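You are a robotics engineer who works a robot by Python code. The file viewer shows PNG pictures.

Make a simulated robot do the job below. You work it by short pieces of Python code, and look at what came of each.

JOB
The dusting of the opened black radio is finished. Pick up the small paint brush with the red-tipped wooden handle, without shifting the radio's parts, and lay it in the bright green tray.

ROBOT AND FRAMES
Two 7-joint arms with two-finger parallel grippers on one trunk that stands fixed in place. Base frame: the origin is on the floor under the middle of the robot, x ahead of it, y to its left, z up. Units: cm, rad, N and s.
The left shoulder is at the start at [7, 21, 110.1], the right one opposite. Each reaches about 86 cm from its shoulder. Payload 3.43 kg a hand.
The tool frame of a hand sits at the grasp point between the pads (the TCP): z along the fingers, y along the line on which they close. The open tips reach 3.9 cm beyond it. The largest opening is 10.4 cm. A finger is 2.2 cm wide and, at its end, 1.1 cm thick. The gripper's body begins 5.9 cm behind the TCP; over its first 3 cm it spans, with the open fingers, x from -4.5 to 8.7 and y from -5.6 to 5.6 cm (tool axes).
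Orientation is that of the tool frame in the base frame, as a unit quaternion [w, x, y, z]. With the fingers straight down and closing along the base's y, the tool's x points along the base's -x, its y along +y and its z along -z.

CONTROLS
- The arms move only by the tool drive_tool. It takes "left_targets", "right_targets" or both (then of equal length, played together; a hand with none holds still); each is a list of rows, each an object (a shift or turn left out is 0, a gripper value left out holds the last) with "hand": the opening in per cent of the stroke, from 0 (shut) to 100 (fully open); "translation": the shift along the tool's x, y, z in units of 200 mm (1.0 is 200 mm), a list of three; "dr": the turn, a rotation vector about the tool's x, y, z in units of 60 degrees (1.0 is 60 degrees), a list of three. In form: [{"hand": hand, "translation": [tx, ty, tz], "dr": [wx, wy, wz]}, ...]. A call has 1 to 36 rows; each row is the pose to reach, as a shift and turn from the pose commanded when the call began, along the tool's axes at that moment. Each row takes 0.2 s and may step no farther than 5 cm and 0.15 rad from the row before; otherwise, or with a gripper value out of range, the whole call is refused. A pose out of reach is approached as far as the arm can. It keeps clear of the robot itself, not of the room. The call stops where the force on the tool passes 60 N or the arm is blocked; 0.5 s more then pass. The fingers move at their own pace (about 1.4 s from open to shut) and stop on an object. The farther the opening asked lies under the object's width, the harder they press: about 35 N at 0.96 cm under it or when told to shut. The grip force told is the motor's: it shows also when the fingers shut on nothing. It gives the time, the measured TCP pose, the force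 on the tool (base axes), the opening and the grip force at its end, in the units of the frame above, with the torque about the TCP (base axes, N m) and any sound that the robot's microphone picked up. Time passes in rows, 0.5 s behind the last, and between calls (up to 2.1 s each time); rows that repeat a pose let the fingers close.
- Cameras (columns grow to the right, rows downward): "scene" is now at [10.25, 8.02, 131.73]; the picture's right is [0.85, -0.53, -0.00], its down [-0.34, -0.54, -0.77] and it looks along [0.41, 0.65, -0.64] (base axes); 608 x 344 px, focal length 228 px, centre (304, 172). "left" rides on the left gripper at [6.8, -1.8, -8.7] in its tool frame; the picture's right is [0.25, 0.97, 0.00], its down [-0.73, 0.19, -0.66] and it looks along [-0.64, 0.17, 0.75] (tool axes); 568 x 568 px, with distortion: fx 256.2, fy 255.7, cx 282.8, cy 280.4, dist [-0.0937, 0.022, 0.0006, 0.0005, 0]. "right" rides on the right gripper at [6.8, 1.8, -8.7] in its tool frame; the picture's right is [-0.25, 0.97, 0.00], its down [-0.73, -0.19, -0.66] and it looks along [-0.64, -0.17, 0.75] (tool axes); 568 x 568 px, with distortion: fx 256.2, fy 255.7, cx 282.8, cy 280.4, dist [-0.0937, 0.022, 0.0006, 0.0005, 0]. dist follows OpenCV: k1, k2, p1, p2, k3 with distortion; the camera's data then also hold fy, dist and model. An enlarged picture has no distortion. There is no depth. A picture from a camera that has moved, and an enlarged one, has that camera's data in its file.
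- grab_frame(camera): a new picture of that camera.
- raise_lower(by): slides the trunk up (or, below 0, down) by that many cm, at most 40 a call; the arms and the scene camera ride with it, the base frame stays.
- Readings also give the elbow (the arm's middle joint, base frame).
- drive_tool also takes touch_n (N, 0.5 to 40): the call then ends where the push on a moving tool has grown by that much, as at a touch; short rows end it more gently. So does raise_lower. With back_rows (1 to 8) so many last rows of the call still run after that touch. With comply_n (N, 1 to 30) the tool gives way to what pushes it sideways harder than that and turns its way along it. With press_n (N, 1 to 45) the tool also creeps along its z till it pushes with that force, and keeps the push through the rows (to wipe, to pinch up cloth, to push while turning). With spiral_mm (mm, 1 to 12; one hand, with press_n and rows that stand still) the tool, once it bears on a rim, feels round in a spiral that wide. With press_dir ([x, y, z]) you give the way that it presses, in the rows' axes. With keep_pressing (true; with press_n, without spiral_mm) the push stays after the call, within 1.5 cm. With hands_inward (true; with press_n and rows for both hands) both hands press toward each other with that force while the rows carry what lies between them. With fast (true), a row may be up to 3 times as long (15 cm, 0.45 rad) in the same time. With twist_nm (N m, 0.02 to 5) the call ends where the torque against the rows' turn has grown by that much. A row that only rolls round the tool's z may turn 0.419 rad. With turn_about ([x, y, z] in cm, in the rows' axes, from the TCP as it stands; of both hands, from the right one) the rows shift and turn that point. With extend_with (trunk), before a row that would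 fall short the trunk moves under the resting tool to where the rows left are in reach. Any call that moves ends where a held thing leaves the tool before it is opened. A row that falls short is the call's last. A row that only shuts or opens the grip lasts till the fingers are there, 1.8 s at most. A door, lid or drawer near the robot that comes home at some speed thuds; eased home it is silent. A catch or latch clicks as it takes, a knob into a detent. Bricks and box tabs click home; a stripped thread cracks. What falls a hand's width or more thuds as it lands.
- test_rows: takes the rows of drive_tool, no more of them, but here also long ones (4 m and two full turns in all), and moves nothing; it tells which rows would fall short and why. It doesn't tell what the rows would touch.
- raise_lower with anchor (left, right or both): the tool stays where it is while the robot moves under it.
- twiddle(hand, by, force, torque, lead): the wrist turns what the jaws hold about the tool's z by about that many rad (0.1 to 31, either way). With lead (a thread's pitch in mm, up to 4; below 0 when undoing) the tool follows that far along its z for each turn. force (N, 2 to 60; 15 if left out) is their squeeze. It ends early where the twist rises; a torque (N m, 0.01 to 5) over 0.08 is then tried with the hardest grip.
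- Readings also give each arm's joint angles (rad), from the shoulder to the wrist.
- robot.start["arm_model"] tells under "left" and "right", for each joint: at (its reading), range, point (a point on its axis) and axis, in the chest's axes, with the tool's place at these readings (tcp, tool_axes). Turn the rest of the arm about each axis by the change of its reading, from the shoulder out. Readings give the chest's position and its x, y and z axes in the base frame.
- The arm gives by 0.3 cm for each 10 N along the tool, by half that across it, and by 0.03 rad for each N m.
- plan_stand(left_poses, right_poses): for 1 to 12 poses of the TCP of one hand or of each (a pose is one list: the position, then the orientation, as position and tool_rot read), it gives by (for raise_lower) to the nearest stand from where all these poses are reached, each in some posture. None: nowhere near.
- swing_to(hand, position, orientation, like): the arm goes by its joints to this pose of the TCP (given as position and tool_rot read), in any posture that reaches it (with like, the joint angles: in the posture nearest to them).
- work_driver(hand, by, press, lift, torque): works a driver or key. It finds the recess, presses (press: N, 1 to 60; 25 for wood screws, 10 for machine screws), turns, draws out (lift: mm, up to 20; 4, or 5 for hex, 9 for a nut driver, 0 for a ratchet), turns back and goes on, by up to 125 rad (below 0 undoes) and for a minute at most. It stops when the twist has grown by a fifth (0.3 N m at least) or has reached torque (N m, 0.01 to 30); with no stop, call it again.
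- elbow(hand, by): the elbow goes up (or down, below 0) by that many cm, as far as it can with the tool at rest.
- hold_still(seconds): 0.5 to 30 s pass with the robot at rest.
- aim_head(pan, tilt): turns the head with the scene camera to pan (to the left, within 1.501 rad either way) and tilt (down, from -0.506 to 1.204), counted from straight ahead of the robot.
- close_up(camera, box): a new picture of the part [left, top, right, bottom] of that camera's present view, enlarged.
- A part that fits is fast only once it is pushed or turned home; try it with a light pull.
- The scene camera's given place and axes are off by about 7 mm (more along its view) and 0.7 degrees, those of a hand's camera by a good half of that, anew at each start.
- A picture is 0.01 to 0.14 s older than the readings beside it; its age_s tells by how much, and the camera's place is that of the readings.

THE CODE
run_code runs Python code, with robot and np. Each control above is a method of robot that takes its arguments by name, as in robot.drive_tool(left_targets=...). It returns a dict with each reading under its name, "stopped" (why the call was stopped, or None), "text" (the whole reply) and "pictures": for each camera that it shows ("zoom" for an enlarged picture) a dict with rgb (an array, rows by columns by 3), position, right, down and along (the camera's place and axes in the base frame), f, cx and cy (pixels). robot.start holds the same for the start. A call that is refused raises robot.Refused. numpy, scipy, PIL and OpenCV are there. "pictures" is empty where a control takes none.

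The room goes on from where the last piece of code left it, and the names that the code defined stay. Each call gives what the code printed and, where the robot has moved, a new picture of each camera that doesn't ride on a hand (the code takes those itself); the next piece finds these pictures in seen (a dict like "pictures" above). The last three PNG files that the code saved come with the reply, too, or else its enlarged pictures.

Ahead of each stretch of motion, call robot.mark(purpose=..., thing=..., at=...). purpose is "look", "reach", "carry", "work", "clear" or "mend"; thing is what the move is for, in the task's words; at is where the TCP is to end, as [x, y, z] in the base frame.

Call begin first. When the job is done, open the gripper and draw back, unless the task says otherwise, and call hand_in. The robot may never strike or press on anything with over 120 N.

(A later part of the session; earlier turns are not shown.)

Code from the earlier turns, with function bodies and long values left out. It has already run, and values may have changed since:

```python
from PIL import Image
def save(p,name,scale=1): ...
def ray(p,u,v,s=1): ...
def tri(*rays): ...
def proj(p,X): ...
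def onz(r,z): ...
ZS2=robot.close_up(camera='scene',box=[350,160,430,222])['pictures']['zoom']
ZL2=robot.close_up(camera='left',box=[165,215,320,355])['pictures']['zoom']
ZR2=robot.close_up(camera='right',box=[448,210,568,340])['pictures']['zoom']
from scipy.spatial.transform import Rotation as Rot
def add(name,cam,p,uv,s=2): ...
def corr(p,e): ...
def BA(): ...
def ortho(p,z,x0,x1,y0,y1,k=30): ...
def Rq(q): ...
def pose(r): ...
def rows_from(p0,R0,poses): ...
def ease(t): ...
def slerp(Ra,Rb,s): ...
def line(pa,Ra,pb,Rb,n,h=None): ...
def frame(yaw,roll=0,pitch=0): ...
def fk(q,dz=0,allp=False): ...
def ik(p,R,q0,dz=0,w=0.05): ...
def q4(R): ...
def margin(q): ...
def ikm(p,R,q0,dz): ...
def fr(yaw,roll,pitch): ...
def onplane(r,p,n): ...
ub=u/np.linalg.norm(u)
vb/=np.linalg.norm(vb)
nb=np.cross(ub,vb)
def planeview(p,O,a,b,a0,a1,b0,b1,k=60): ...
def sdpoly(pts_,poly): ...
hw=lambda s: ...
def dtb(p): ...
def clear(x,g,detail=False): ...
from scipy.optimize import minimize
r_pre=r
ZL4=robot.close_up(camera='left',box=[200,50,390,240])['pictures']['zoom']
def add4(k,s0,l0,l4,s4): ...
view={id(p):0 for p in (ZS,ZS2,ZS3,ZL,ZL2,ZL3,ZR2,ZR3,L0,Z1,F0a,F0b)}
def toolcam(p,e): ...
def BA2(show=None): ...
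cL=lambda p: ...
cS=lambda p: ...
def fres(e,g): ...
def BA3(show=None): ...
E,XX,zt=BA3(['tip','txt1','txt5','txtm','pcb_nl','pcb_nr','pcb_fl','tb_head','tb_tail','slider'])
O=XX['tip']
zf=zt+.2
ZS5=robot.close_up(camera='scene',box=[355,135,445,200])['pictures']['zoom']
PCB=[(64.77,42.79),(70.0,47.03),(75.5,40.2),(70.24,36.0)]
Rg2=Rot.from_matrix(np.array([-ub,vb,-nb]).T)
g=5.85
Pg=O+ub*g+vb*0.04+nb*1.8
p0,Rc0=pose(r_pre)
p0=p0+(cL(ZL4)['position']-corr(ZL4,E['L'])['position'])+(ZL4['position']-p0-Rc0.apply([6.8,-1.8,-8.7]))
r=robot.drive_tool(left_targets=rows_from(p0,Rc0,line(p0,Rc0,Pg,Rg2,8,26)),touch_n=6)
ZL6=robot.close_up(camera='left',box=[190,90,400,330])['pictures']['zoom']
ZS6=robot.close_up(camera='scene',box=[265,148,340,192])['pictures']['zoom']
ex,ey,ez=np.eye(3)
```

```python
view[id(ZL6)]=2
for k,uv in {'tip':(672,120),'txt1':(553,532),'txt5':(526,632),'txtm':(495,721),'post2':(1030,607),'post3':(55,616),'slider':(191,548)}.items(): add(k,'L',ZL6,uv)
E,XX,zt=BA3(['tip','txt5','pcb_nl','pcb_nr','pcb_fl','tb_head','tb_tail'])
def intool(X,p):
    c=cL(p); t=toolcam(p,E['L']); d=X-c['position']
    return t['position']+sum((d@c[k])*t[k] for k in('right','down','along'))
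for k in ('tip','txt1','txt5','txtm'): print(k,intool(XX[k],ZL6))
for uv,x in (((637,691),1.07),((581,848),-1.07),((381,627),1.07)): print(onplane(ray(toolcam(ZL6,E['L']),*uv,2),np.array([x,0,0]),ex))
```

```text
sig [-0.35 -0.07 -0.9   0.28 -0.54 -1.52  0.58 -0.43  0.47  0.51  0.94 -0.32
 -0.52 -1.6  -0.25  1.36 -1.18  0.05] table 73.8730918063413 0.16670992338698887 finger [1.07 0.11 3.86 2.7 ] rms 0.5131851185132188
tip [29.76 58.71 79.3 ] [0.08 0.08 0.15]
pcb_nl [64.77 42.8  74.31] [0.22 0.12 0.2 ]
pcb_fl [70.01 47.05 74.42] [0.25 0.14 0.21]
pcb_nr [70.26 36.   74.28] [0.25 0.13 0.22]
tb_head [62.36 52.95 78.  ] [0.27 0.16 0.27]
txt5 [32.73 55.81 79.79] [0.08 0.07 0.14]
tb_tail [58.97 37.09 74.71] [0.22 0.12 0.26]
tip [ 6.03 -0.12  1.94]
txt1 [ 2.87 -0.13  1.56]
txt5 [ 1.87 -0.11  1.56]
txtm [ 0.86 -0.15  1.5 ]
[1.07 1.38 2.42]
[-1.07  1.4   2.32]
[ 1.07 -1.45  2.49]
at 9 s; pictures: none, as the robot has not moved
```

```python
t=[0,-.1/20,.12/20]
r=robot.drive_tool(left_targets=[{'translation':t,'hand':h} for h in (21,16,11,5,5,5)]); print(r['text']); r_c=r
ZL7=robot.close_up(camera='left',box=[190,90,400,330])['pictures']['zoom']; save(ZL7,'zl7.png',1.5)
ZS7=robot.close_up(camera='scene',box=[265,148,340,192])['pictures']['zoom']; save(ZS7,'zs7.png',2)
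```

```text
clock: 11.3
left_position: [33.88, 54.59, 81.36]
left_tool_rot: [0.055, 0.367, 0.924, 0.09]
left_ft_force: [0.7, 0.2, 0.8]
left_mean force: [-0.02, 0.06, 0.12]
left_ft_torque: [0.03, 0.0, -0.01]
left_opening: 1.3
left_grasp_force: 22.8
left_joint angles: [0.154, 2.063, -0.365, 2.046, -1.07, 0.157, 1.255]
left_elbow: [7.63, 52.61, 115.34]
right_position: [30.91, 3.31, 88.23]
right_tool_rot: [-0.001, 0.0, 1.0, 0.0]
right_ft_force: [-0.5, -0.1, 0.3]
right_mean force: [0.0, -0.2, 0.08]
right_ft_torque: [-0.03, 0.02, 0.0]
right_opening: 10.38
right_grasp_force: 0.0
right_joint angles: [2.035, 0.028, -1.358, 2.194, -1.459, 0.501, -2.468]
right_elbow: [38.38, -19.12, 115.71]
left joints allow a turn about the tool's z of: [4.363, -1.745]
trunk travel left (down, up): [-48.6, 45.4]
chest position: [0.17, 0.29, 99.07]
chest axes: [[1.0, 0.0, -0.0026], [0.0, 1.0, -0.0023], [0.0026, 0.0023, 1.0]]
head pan, tilt: [1.012, 0.691]
at 11 s; pictures: scene, zl7.png, zs7.png
```

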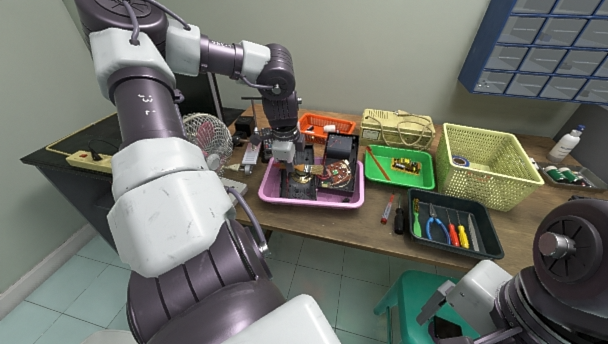

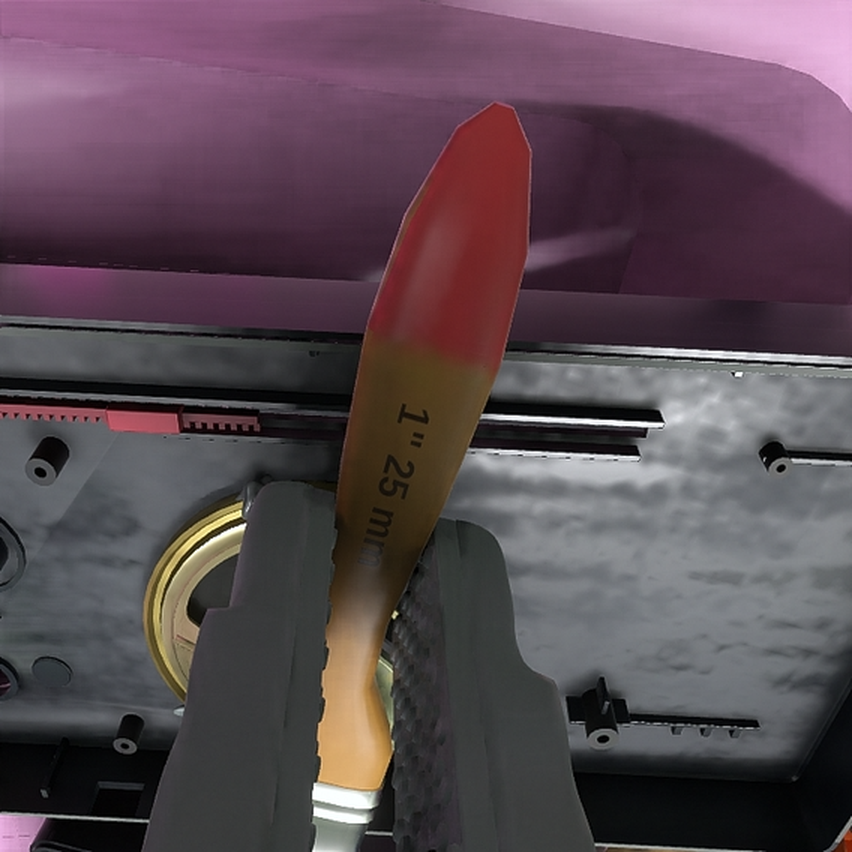

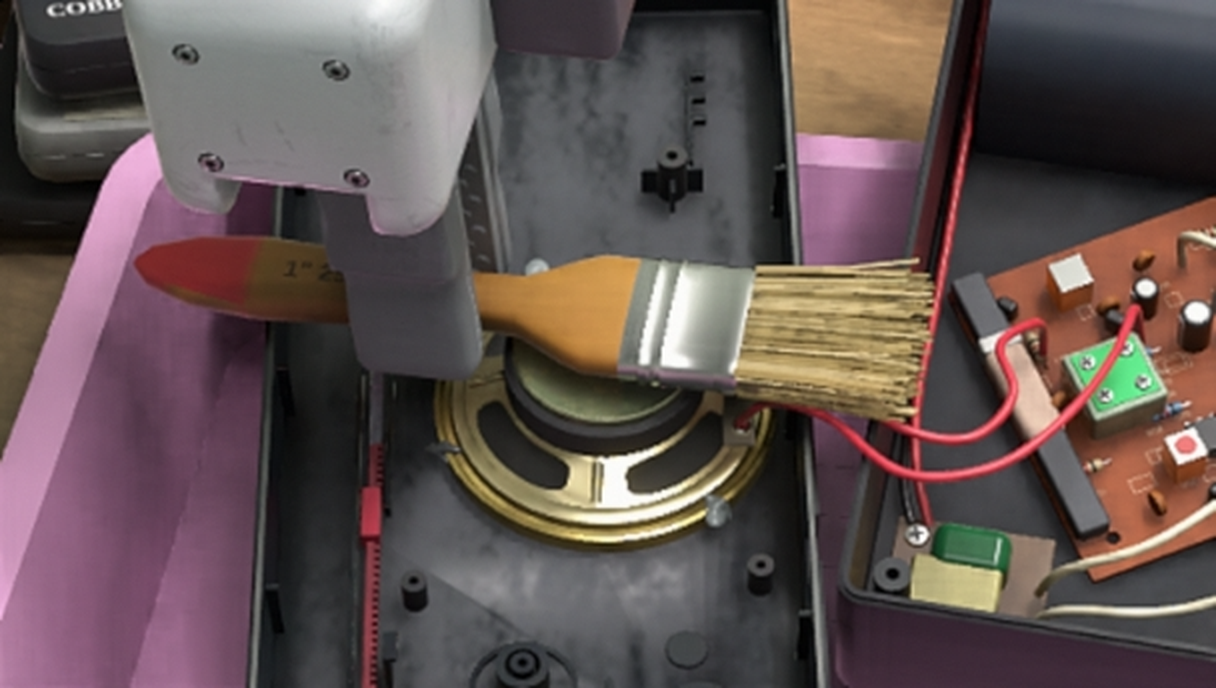

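```python
c=cS(ZS2); o,d1=ray(c,1088,30,2); _,d2=ray(c,1108,340,2); n=np.cross(d1,d2)
for uv in ((10,925),(280,1130)): print('basket rim',onplane(ray(cL(ZL2),*uv,2),o,n))
zf=zt+.2
from scipy.interpolate import CubicSpline
def bez(Pc,t):
    Pc=[np.array(a,float) for a in Pc]
    while len(Pc)>1: Pc=[a+(b-a)*t for a,b in zip(Pc,Pc[1:])]
    return Pc[0]
p0,Rc0=pose(r_c)
def carry(Ph,Rh,n=22):
    Pc=[p0,p0+[-.8,-.8,9],p0+[-1,-1,13],np.array([52,46,92]),Ph+[0,0,9],Ph]
    return [(bez(Pc,ease(i/n)),slerp(Rc0,Rh,ease(np.clip((ease(i/n)-.12)/.8,0,1))),None) for i in range(1,n+1)]
for roll in (7,9,11,13):
  for pitch in (0,):
    Rp=fr(-75,roll,pitch); Pp=np.array([63.3,41.1,zf+.7])-Rp.apply([0,0,1.8])
    Rh=fr(-75,roll+4,pitch); Ph=np.array([63.9,41.5,zf+6.5])-Rh.apply([0,0,1.8])
    path=carry(Ph,Rh)+line(Ph,Rh,Pp,Rp,6)
    print(roll,pitch,robot.test_rows(left_targets=rows_from(p0,Rc0,path))['text'])
print(np.array([p for p,_,_ in path]))
```

```text
basket rim [69.34 29.9  85.7 ]
basket rim [78.37 36.25 84.69]
7 0 every row is in reach
9 0 every row is in reach
11 0 every row is in reach
13 0 every row is in reach
[[33.86 54.57 81.63]
 [33.79 54.5  82.38]
 [33.72 54.39 83.51]
 [33.69 54.24 84.9 ]
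 [33.82 54.01 86.39]
 [34.25 53.67 87.87]
 [35.14 53.16 89.21]
 [36.6  52.44 90.31]
 [38.71 51.49 91.12]
 [41.43 50.33 91.59]
 [44.64 48.99 91.74]
 [48.12 47.56 91.56]
 [51.62 46.13 91.09]
 [54.88 44.81 90.36]
 [57.7  43.67 89.4 ]
 [59.93 42.76 88.26]
 [61.54 42.12 86.98]
 [62.56 41.7  85.65]
 [63.1  41.48 84.38]
 [63.33 41.39 83.3 ]
 [63.39 41.37 82.56]
 [63.39 41.36 82.29]
 [63.36 41.34 81.87]
 [63.27 41.27 80.8 ]
 [63.15 41.18 79.41]
 [63.03 41.09 78.02]
 [62.94 41.02 76.95]
 [62.91 41.   76.53]]
at 11 s; pictures: scene
```

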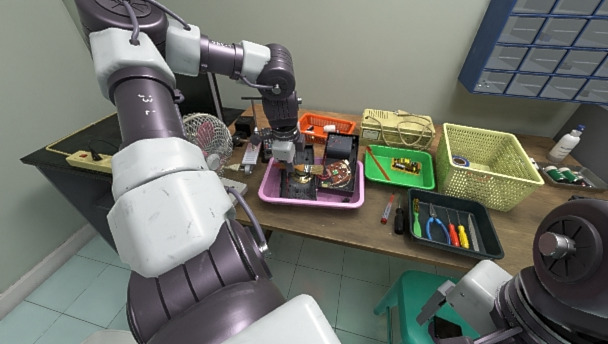

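```python
Rh=fr(-76,13,0); Ph=np.array([63.9,41.5,zf+6.0])-Rh.apply([0,0,1.8])
robot.mark(purpose='carry',thing='small paint brush to the bright green tray',at=[63.0,41.0,76.5])
r=robot.drive_tool(left_targets=rows_from(p0,Rc0,carry(Ph,Rh))); print(r['text'],Ph); r_h=r
L8=robot.grab_frame(camera='left')['pictures']['left']; save(L8,'l8.png',1.5)
ZL8=robot.close_up(camera='left',box=[190,90,400,330])['pictures']['zoom']; save(ZL8,'zl8.png',2)
ZS8=robot.close_up(camera='scene',box=[355,135,445,200])['pictures']['zoom']; save(ZS8,'zs8.png',2)
```

```text
clock: 16.2
left_position: [63.35, 41.01, 81.7]
left_tool_rot: [0.071, 0.612, 0.783, 0.088]
left_ft_force: [-0.5, -0.3, -0.4]
left_ft_torque: [0.03, -0.01, -0.04]
left_opening: 1.3
left_grasp_force: 23.1
left_joint angles: [-0.969, 2.553, 0.513, 1.248, -0.873, 0.501, 0.916]
left_elbow: [33.53, 39.54, 114.05]
right_position: [30.92, 3.32, 88.23]
right_tool_rot: [-0.001, -0.001, 1.0, 0.0]
right_ft_force: [0.5, 0.1, 0.0]
right_ft_torque: [-0.01, -0.01, -0.02]
right_opening: 10.38
right_grasp_force: 0.0
right_joint angles: [2.04, 0.024, -1.354, 2.194, -1.459, 0.506, -2.463]
right_elbow: [38.8, -19.01, 115.64]
left joints allow a turn about the tool's z of: [3.84, -2.269]
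trunk travel left (down, up): [-48.6, 45.4]
chest position: [0.44, 0.24, 98.94]
chest axes: [[1.0, 0.0, -0.0041], [0.0, 1.0, -0.0017], [0.0041, 0.0017, 1.0]]
head pan, tilt: [1.012, 0.691] [63.51 41.4  81.83]
at 16 s; pictures: scene, l8.png, zl8.png, zs8.png
```

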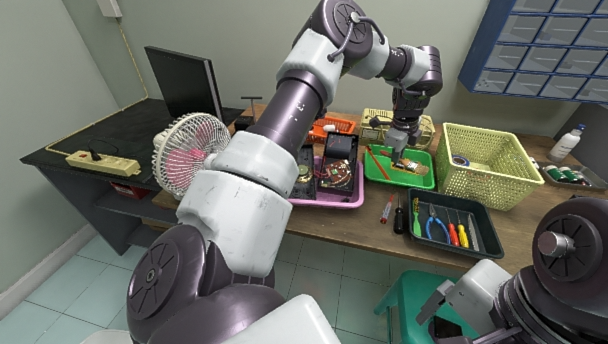

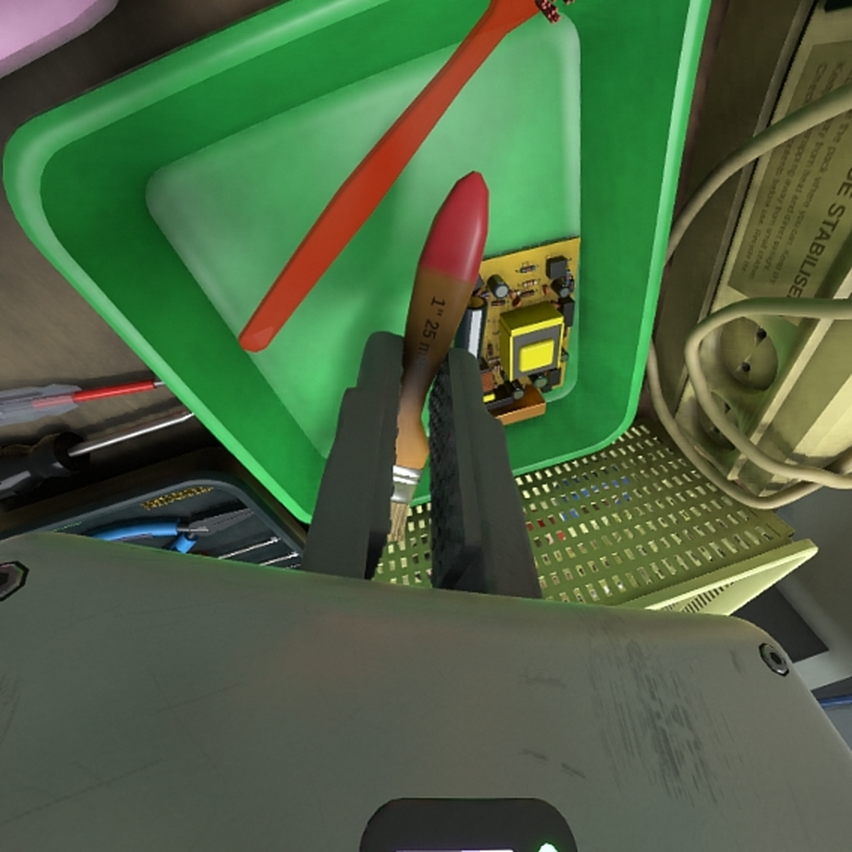

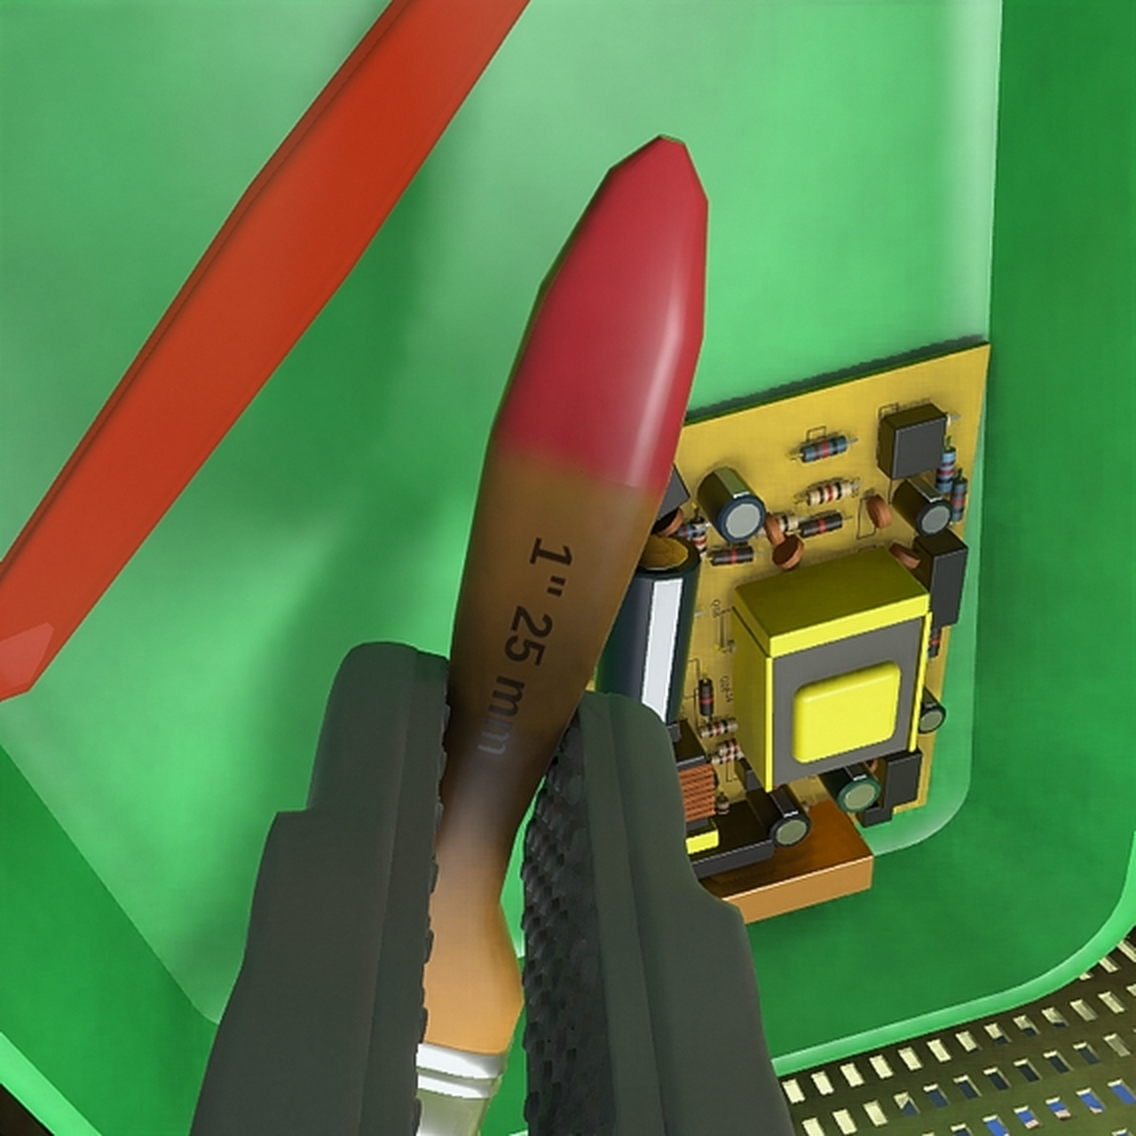

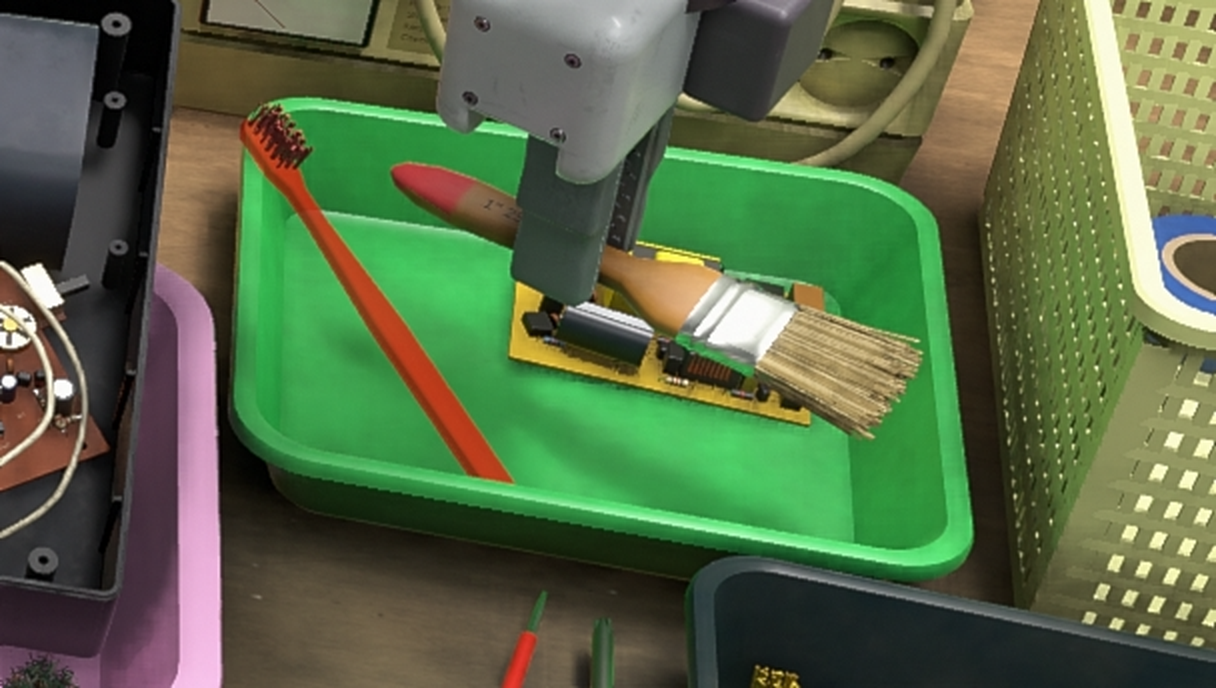

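```python
ZL9=robot.close_up(camera='left',box=[90,0,410,320])['pictures']['zoom']
for p in (L8,ZL8,ZL9,ZS8): view[id(p)]=3
add('pcb_fl','L',ZL8,(989,345)); add('cap','L',ZL8,(742,518)); add('cap','L',ZL2,(655,660)); add('cap','S',ZS2,(577,299))
add('tb_tail','L',L8,(251,345),1.5)
add('res','L',ZL8,(823,448)); add('res','L',ZL2,(689,676))
add('trafo','L',ZL8,(847,714)); add('trafo','L',ZL2,(568,746)); add('trafo','S',ZS2,(695,279))
add('pcb_nl','S',ZS8,(509,356)); add('pcb_nr','S',ZS8,(810,423)); add('tester_tip','S',ZS8,(545,592)); add('postD','S',ZS8,(119,247)); add('postA','S',ZS8,(42,560))
add('held_tip','S',ZS8,(391,174)); add('held_tip','L',ZL8,(673,138))
E,XX,zt=BA3(['pcb_nl','pcb_nr','pcb_fl','tb_head','tb_tail','cap','trafo','held_tip'])
zf=zt+.2
print('held tip in tool',intool(XX['held_tip'],ZL8))
def toolpose(p):
    c=cL(p); t=toolcam(p,E['L']); A=np.array([c[k] for k in('right','down','along')]).T; B=np.array([t[k] for k in('right','down','along')]).T
    R=Rot.from_matrix(A@B.T); return c['position']-R.apply(t['position']),R
pt,Rt=toolpose(ZL8); print(pt,pose(r_h)[0],(Rt*Rq([0,0,1,0]).inv()).as_euler('ZXY',degrees=True))
for uv in ((872,436),(922,348)): print('bristle corner in tool',Rt.inv().apply(onplane(ray(cS(ZS8),*uv,2),pt+Rt.apply([0,0,1.8]),Rt.apply(ez))-pt))
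Image.fromarray(ortho(cL(ZL9),zf,52,80,28,56,38)).save('o1.png')
a,b=XX['tb_tail'],XX['tb_head']; ut=(b-a)/np.linalg.norm(b-a); vt=np.cross(ez,ut); vt/=np.linalg.norm(vt)
Image.fromarray(np.vstack([planeview(c,a,ut,vt,-1,17,-2,2) for c in (cL(ZL9),cL(ZL2),cS(ZS8))])).save('bv.png')
for n,uv in {'near-right':(187,478),'right mid':(385,715)}.items(): print(n,onz(ray(cL(ZL2),*uv,2),zf))
```

```text
sig [-0.39 -0.14 -0.88  0.23 -0.53 -1.51  0.57 -0.43  0.47  0.52  0.97 -0.32
 -0.56 -1.56 -0.22  1.42 -1.13  0.03] table 73.86273354108022 0.13945963076238355 finger [1.07 0.11 3.86 2.7 ] rms 0.4988426382535146
pcb_nl [64.77 42.81 74.31] [0.15 0.09 0.17]
pcb_fl [69.99 47.05 74.41] [0.16 0.09 0.17]
pcb_nr [70.28 36.   74.24] [0.17 0.1  0.18]
tb_head [62.37 52.96 77.97] [0.23 0.13 0.25]
tb_tail [58.91 37.11 74.74] [0.11 0.09 0.15]
cap [67.52 43.7  75.3 ] [0.14 0.09 0.17]
trafo [70.77 41.91 76.04] [0.15 0.09 0.16]
held_tip [62.24 46.91 79.64] [0.12 0.08 0.16]
held tip in tool [ 5.91 -0.04  2.09]
[63.25 41.07 81.69] [63.35 41.01 81.7 ] [-76.11  12.87  -0.08]
bristle corner in tool [-9.48 -1.63  1.8 ]
bristle corner in tool [-9.1   1.97  1.8 ]
near-right [65.19 30.64 74.06]
right mid [73.01 36.54 74.06]
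at 16 s; pictures: o1.png, bv.png
```

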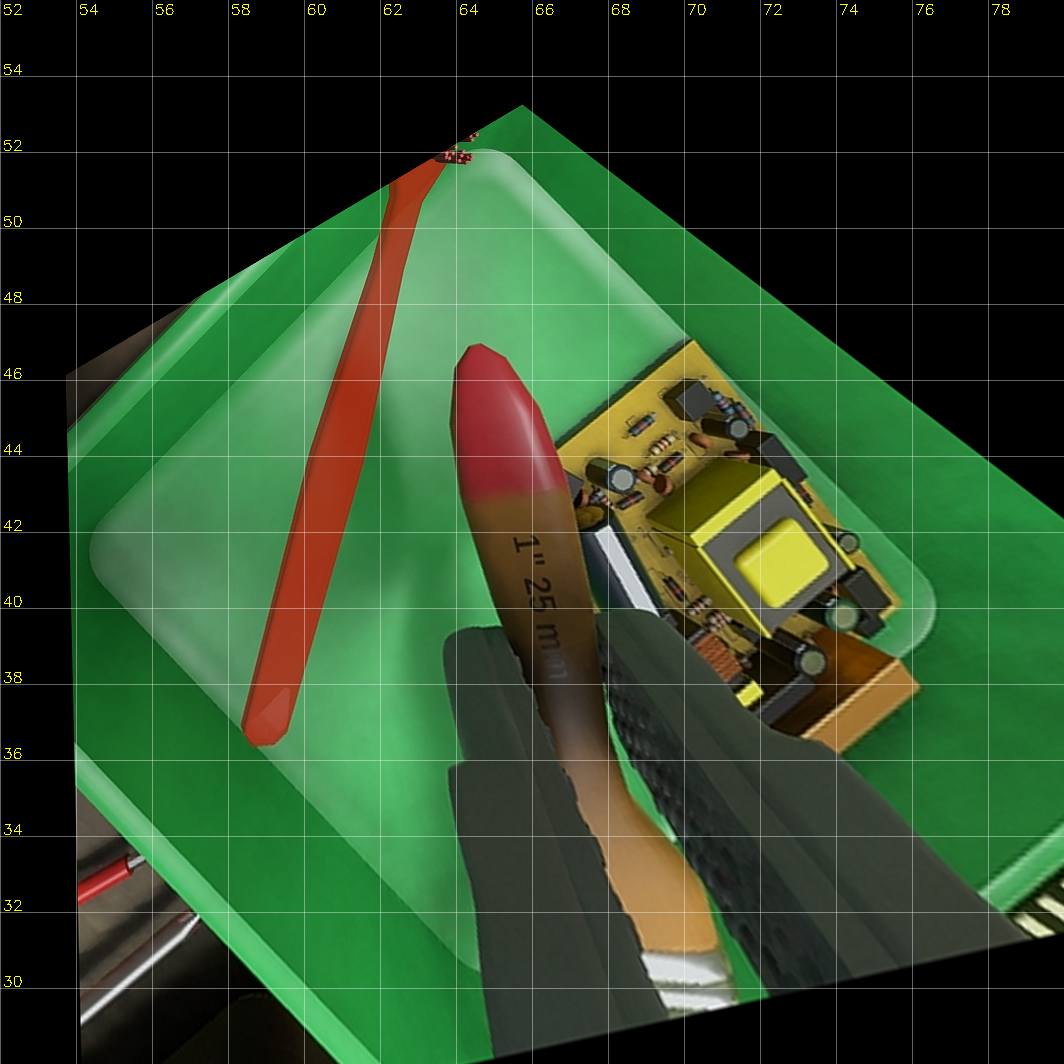

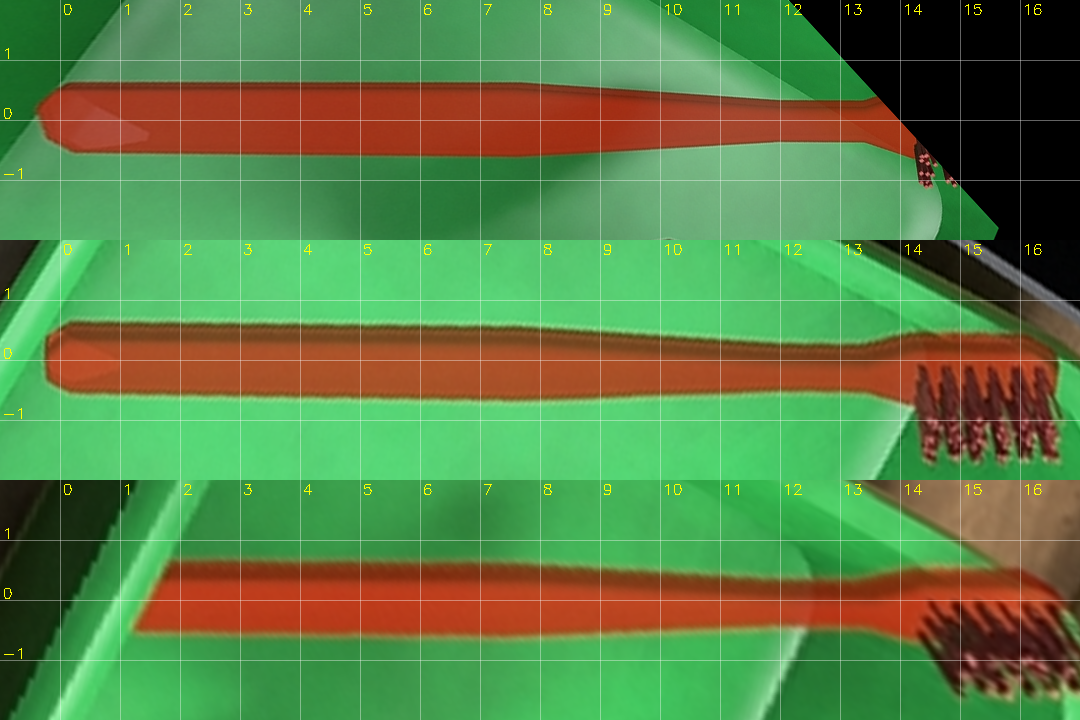

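```python
FLOOR=[(53.9,41.4),(64.8,52.55),(77.2,39.7),(64.8,30.3)]
TB=(XX['tb_tail'],XX['tb_head'])
def dtb3(p):
    a,b=TB; t=np.clip((p-a)@(b-a)/((b-a)@(b-a)),0,1)
    return np.linalg.norm(p-a-t[:,None]*(b-a),axis=1)-np.interp(t,[0,.47,.72,.82,1],[.6,.62,.4,.4,.8])
def geom(op):
    ztip=2.7-.346*(3.76-op)/2; F={}
    for sg in(1,-1):
        F[sg]=np.array([[x,sg*(op/2+th),ztip-h] for x in np.linspace(-1.1,1.1,5) for h,th in((0,0),(0,.5),(0,.9),(.25,1.15),(.8,1.15),(1.5,1.15),(1.7,1.6),(2.5,1.7),(3.5,1.85))])
    s=np.linspace(0,15.1,40); B=np.array([[5.9-a,sg*hw(a),1.9] for a in s for sg in(1,-1)])
    return F,B
def clr(P_,R,op):
    F,B=geom(op); W=lambda A:R.apply(A)+P_
    Bw,Fm,Fp=W(B),W(F[-1]),W(F[1])
    return np.array([dtb3(Bw).min(),dtb3(Fm).min(),sdpoly(Fp[:,:2],PCB)[Fp[:,2]<zf+1.3].min(initial=9)+.25,sdpoly(Bw[:,:2],PCB).min(),(-sdpoly(Bw[:,:2],FLOOR)+.28*(Bw[:,2]-zf)).min()+.1]),min(Fm[:,2].min(),Fp[:,2].min())-zf,Bw[:,2].min()-.4-zf
def mk(x,h=.72):
    R=fr(x[2],11,0); return np.array([x[0],x[1],zf+h])-R.apply([0,0,1.9]),R
x0=np.array([63.4,41,-75.])
s=minimize(lambda x:-clr(*mk(x),1.9)[0].min(),x0,method='Nelder-Mead',options={'initial_simplex':x0+np.array([[0,0,0],[.4,0,0],[0,.4,0],[0,0,3]])})
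Pp,Rp=mk(s.x); print(s.x,Pp,clr(Pp,Rp,1.9))
n=8
down=[(bez([pt,pt+[.3,.1,-3.2],Pp+[.3,.1,1.2],Pp],ease(i/n)),slerp(Rt,Rp,ease(i/n)**2),None) for i in range(1,n+1)]
for p,R,_ in down: print(p,clr(p,R,1.3))
print(robot.test_rows(left_targets=rows_from(pt,Rt,down))['text'])
qn=np.array(r_h['left_joint angles']); offn=pt-fk(qn,-11)[0]; print(offn,ikm(Pp-offn,Rp,qn,-11))
```

```text
[ 63.55  40.52 -78.13] [63.19 40.45 76.65] (array([1.54, 0.25, 0.25, 0.94, 0.25]), np.float64(-0.1024303931149575), np.float64(0.02424605716635142))
[63.29 41.08 81.29] (array([2.33, 2.91, 9.25, 0.79, 1.99]), np.float64(4.663811337067159), np.float64(4.642864526579416))
[63.36 41.07 80.36] (array([1.55, 2.24, 9.25, 0.72, 1.68]), np.float64(3.7386858875157714), np.float64(3.717353329774099))
[63.43 40.99 79.32] (array([0.89, 1.64, 9.25, 0.66, 1.29]), np.float64(2.698048395548412), np.float64(2.675464280410381))
[63.45 40.83 78.42] (array([0.77, 1.38, 9.25, 0.66, 0.91]), np.float64(1.8004390275997366), np.float64(1.7755693364006646))
[63.4  40.66 77.72] (array([0.97, 1.03, 9.25, 0.74, 0.62]), np.float64(1.1075060219125845), np.float64(1.0797774003606975))
[63.32 40.53 77.18] (array([1.23, 0.72, 0.54, 0.82, 0.44]), np.float64(0.5797321746199486), np.float64(0.5494293849941414))
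[63.23 40.46 76.8 ] (array([1.44, 0.55, 0.49, 0.91, 0.34]), np.float64(0.20548332975906192), np.float64(0.17355574884649627))
[63.19 40.45 76.65] (array([1.54, 0.5 , 0.53, 0.94, 0.25]), np.float64(0.056705207139884806), np.float64(0.02424605716635142))
every row is in reach
[ 0.24  0.16 -0.48] (array([-1.09,  2.54,  0.58,  1.22, -0.87,  0.46,  0.87]), np.float64(0.0060819185409202395))
at 16 s; pictures: scene
```

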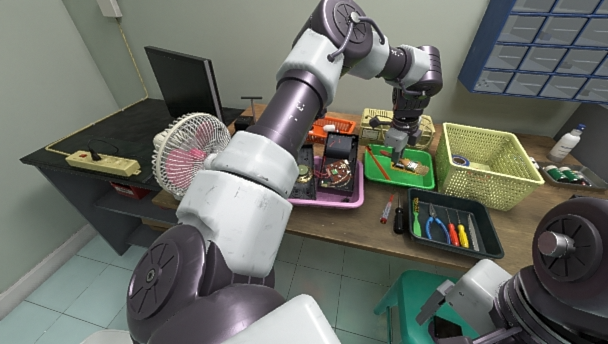

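```python
Pp,Rp=mk(s.x+[.08,.05,0],.85)
down=[(bez([pt,pt+[.3,.1,-3.2],Pp+[.3,.1,1.2],Pp],ease(i/n)),slerp(Rt,Rp,ease(i/n)**2),None) for i in range(1,n+1)]
robot.mark(purpose='carry',thing='small paint brush into the bright green tray',at=[float(a) for a in Pp])
r=robot.drive_tool(left_targets=rows_from(pt,Rt,down),touch_n=3); print(r['text'],Pp); r_d=r
ZL10=robot.close_up(camera='left',box=[130,40,430,360])['pictures']['zoom']; save(ZL10,'zl10.png',2)
ZS10=robot.close_up(camera='scene',box=[355,135,445,200])['pictures']['zoom']; save(ZS10,'zs10.png',2)
```

```text
clock: 18.9
left_position: [63.41, 40.62, 76.94]
left_tool_rot: [0.062, 0.628, 0.772, 0.076]
left_ft_force: [0.8, -0.4, -0.1]
left_ft_torque: [0.01, 0.0, 0.0]
left_opening: 1.3
left_grasp_force: 22.6
left_joint angles: [-1.07, 2.56, 0.515, 1.227, -0.812, 0.478, 0.906]
left_elbow: [35.01, 39.3, 111.19]
right_position: [30.93, 3.32, 88.23]
right_tool_rot: [-0.001, -0.001, 1.0, 0.0]
right_ft_force: [0.6, 0.6, -0.5]
right_ft_torque: [-0.01, 0.01, 0.0]
right_opening: 10.38
right_grasp_force: 0.0
right_joint angles: [2.04, 0.024, -1.354, 2.194, -1.459, 0.506, -2.463]
right_elbow: [38.8, -19.01, 115.64]
left joints allow a turn about the tool's z of: [3.84, -2.094]
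trunk travel left (down, up): [-48.6, 45.4]
chest position: [0.45, 0.24, 98.94]
chest axes: [[1.0, 0.0, -0.0043], [0.0, 1.0, -0.0017], [0.0043, 0.0017, 1.0]]
head pan, tilt: [1.012, 0.691] [63.27 40.5  76.78]
at 19 s; pictures: scene, zl10.png, zs10.png
```

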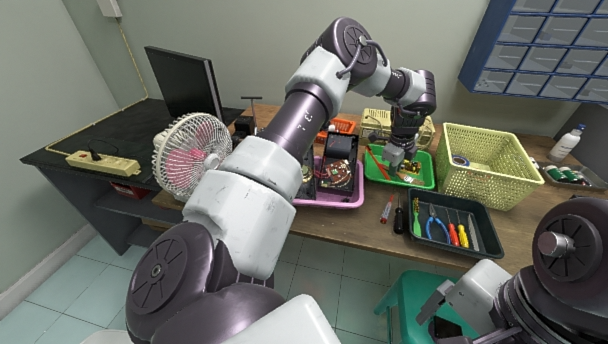

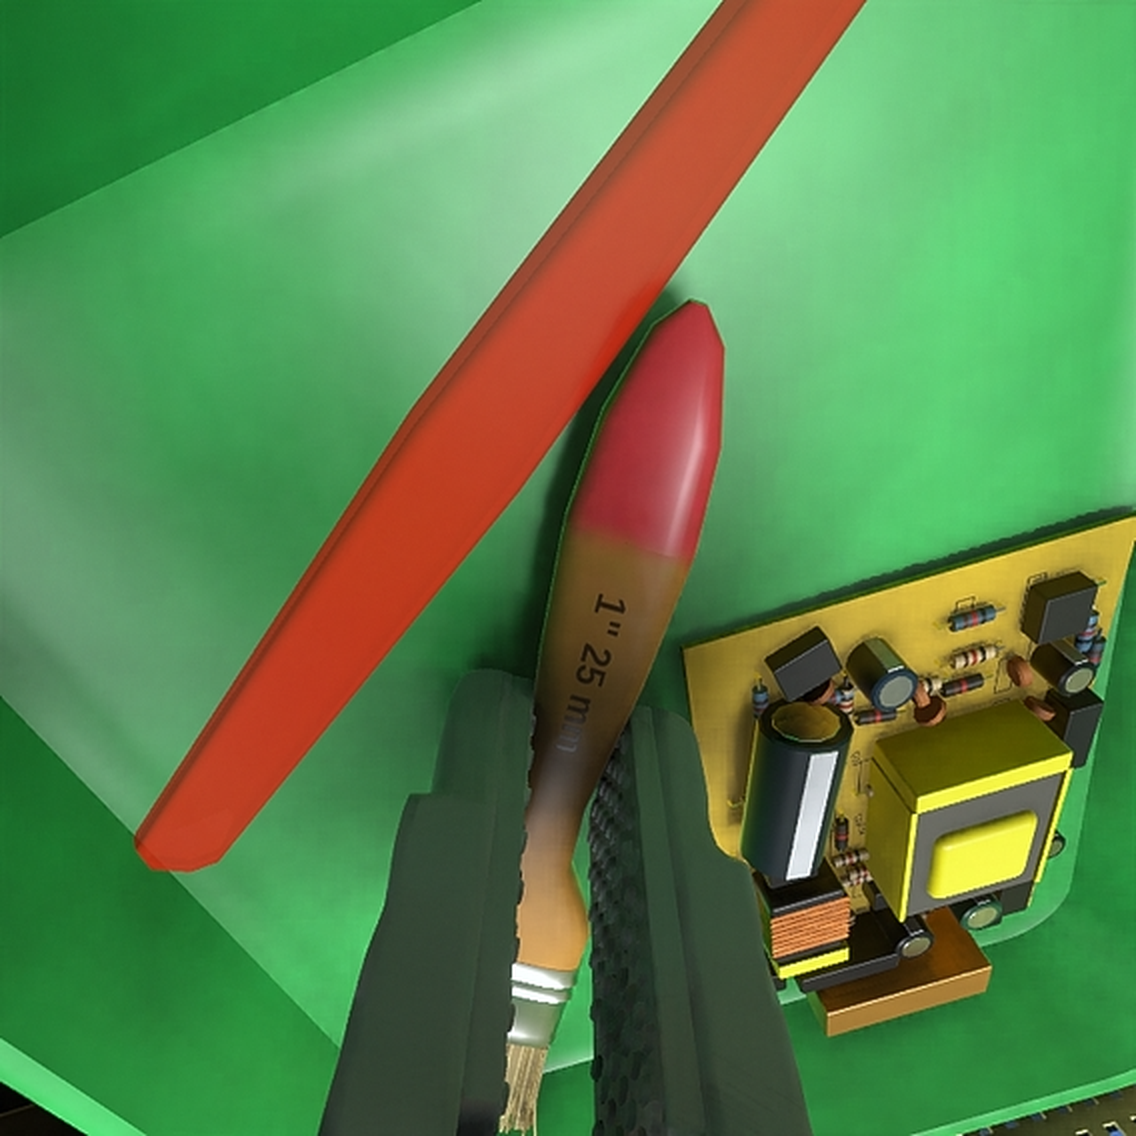

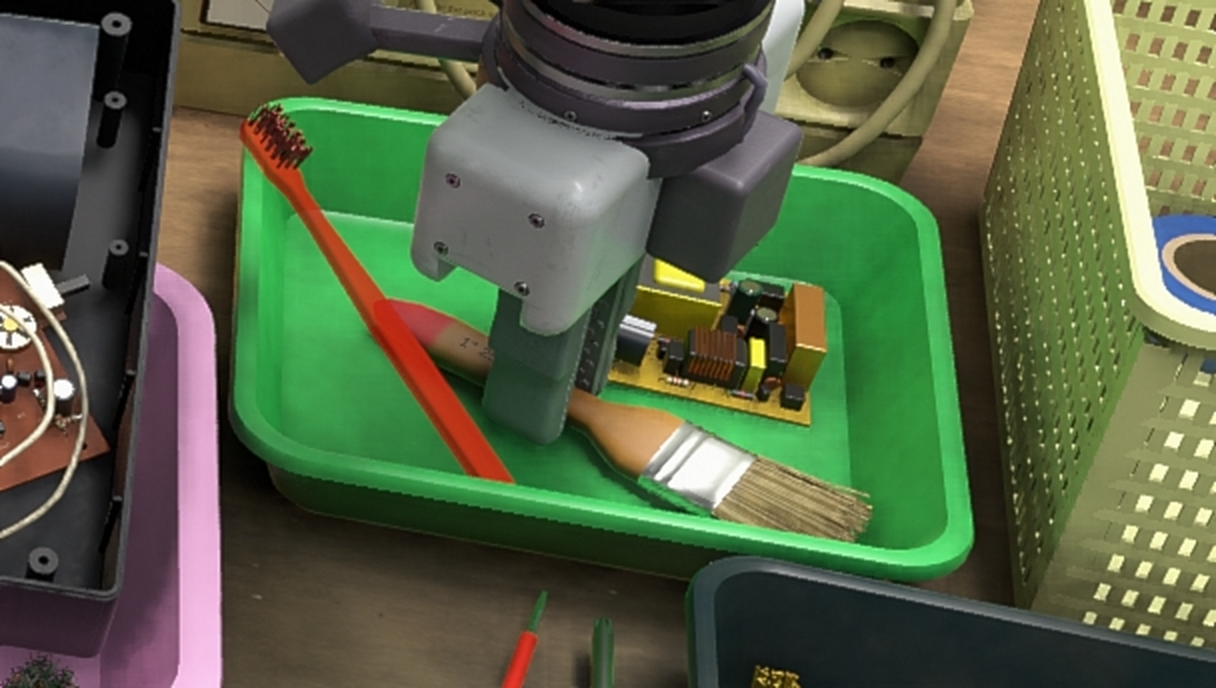

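```python
p0,Rc0=pose(r_d)
Pe=np.array([56,42,96.]); Re=fr(-78,14,0); n=12
up=[(p0,Rc0,h) for h in (14,19,19,19)]
for i in range(1,n+1):
    p=bez([p0,p0+[.2,0,8],p0+[0,0,15],Pe],ease(i/n))
    up.append((p,slerp(Rc0,Re,min(1,2*ease(i/n))),float(np.interp(p[2]-p0[2],[5,18],[19,100]))))
rows=rows_from(p0,Rc0,up)
t=robot.test_rows(left_targets=rows)['text']; print(t)
if 'every row' in t:
    robot.mark(purpose='clear',thing='small paint brush in the bright green tray',at=[float(a) for a in Pe])
    r=robot.drive_tool(left_targets=rows); print(r['text'])
    ZS11=robot.close_up(camera='scene',box=[355,135,445,200])['pictures']['zoom']; save(ZS11,'zs11.png',2)
    ZS12=robot.close_up(camera='scene',box=[265,148,340,192])['pictures']['zoom']; save(ZS12,'zs12.png',2)
    L11=robot.grab_frame(camera='left')['pictures']['left']; save(L11,'l11.png',2)
```

```text
every row is in reach
clock: 22.6
left_position: [56.21, 41.92, 95.92]
left_tool_rot: [0.076, 0.625, 0.771, 0.096]
left_ft_force: [0.3, 0.2, 0.1]
left_ft_torque: [-0.05, 0.01, -0.03]
left_opening: 10.37
left_grasp_force: 0.0
left_joint angles: [-0.592, 2.478, 0.536, 1.422, -1.169, 0.581, 0.78]
left_elbow: [25.19, 41.71, 121.59]
right_position: [30.69, 3.33, 88.22]
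right_tool_rot: [-0.001, 0.0, 1.0, 0.0]
right_ft_force: [-0.3, -0.5, 0.6]
right_ft_torque: [0.01, 0.0, -0.03]
right_opening: 10.38
right_grasp_force: 0.1
right_joint angles: [2.039, 0.024, -1.354, 2.194, -1.459, 0.504, -2.464]
right_elbow: [38.8, -19.01, 115.64]
left joints allow a turn about the tool's z of: [3.84, -2.269]
trunk travel left (down, up): [-48.6, 45.4]
chest position: [0.4, 0.24, 98.95]
chest axes: [[1.0, 0.0, -0.0038], [0.0, 1.0, -0.0017], [0.0038, 0.0017, 1.0]]
head pan, tilt: [1.012, 0.691]
at 23 s; pictures: scene, zs11.png, zs12.png, l11.png
```

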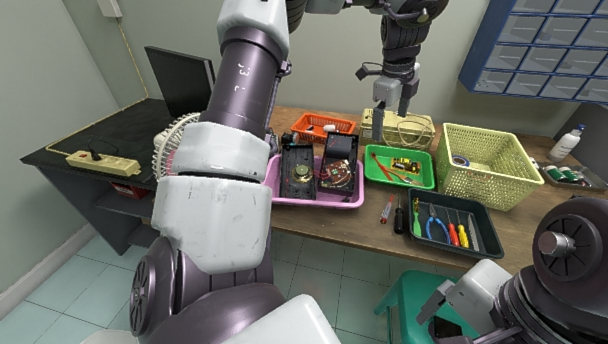

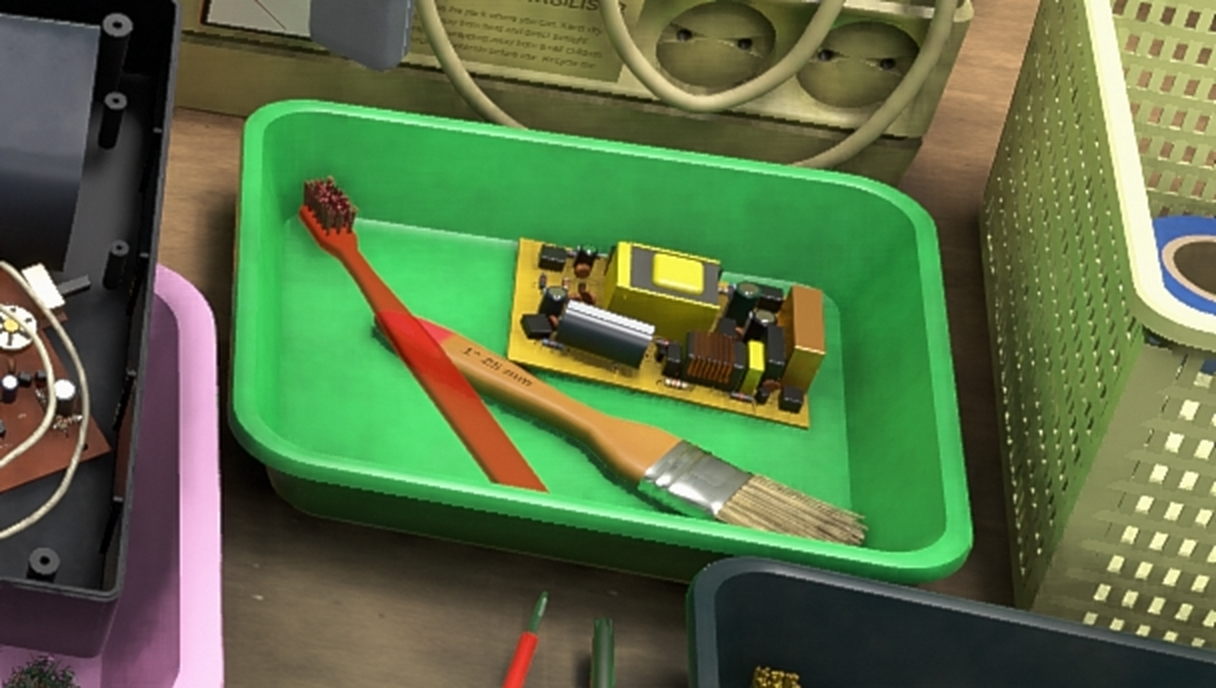

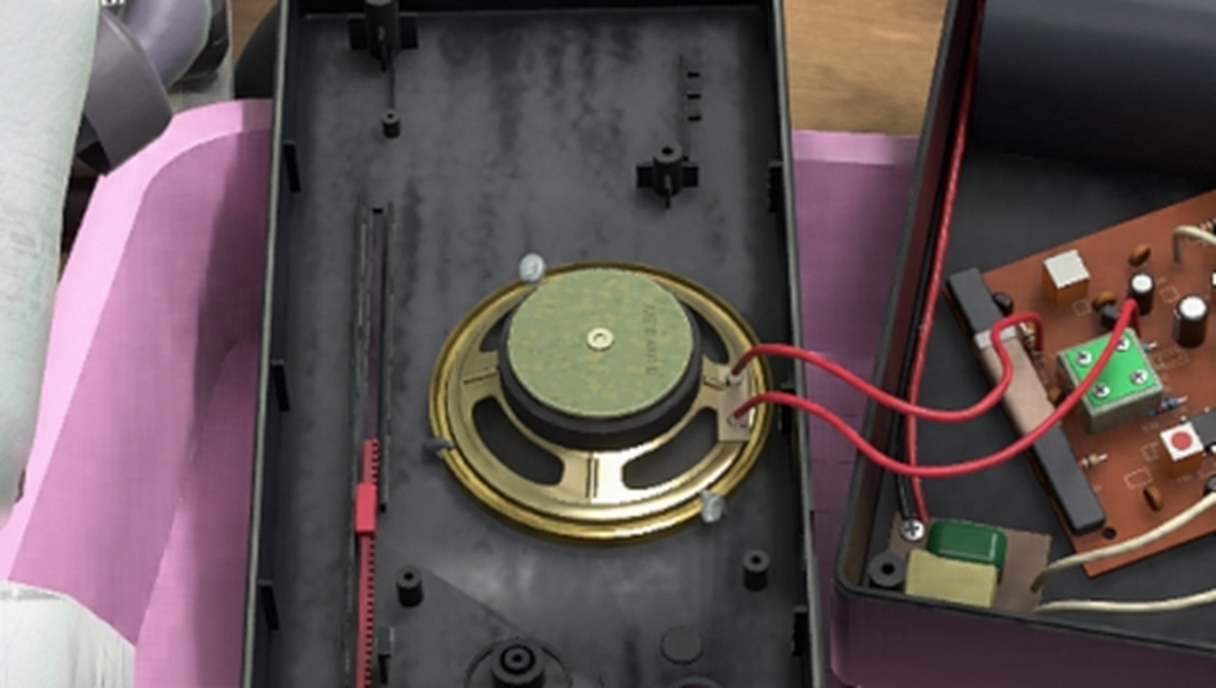

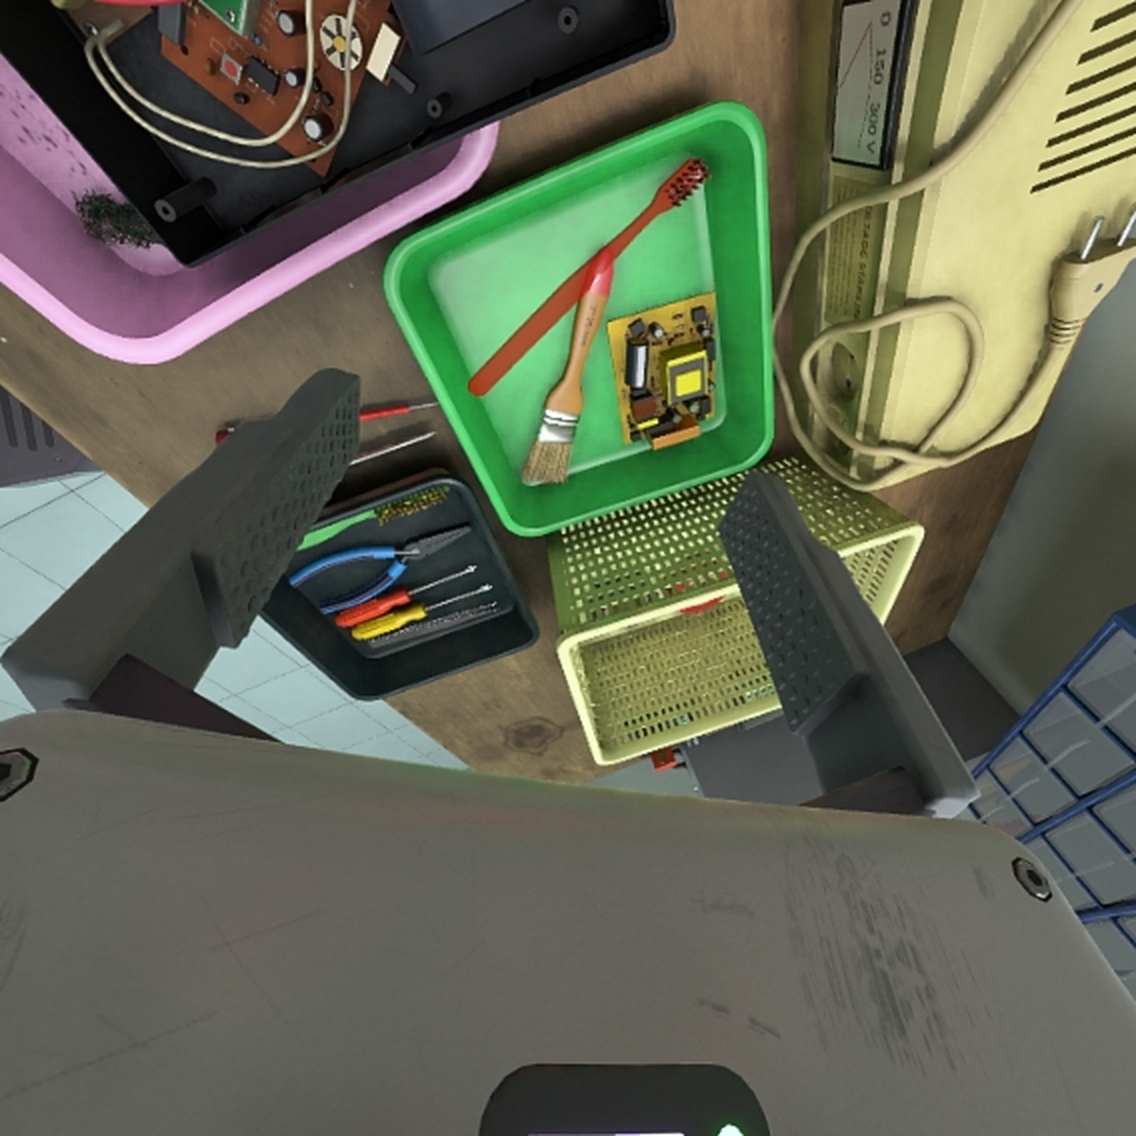

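```python
ZA=robot.close_up(camera='left',box=[215,65,395,255])['pictures']['zoom']; save(ZA,'za.png',2)
ZB=robot.close_up(camera='left',box=[310,65,370,125])['pictures']['zoom']
ZC=robot.close_up(camera='scene',box=[360,145,390,168])['pictures']['zoom']
for p in (ZA,ZB,ZC,ZS11,L11,ZS12): view[id(p)]=4
def crop(p,box,k): return Image.fromarray(np.asarray(p['rgb']).astype(np.uint8)).crop(box).resize(((box[2]-box[0])*k,(box[3]-box[1])*k),Image.LANCZOS)
im=Image.new('RGB',(1176,568)); im.paste(crop(ZB,(0,0,568,568),1),(0,0)); im.paste(crop(ZC,(0,0,608,344),1),(568,0)); im.save('after.png')
im=Image.new('RGB',(1280,640)); im.paste(crop(ZL2,(450,285,530,365),8),(0,0)); im.paste(crop(ZS2,(120,45,200,125),8),(640,0)); im.save('before.png')
```

```text
at 23 s; pictures: za.png, after.png, before.png
```

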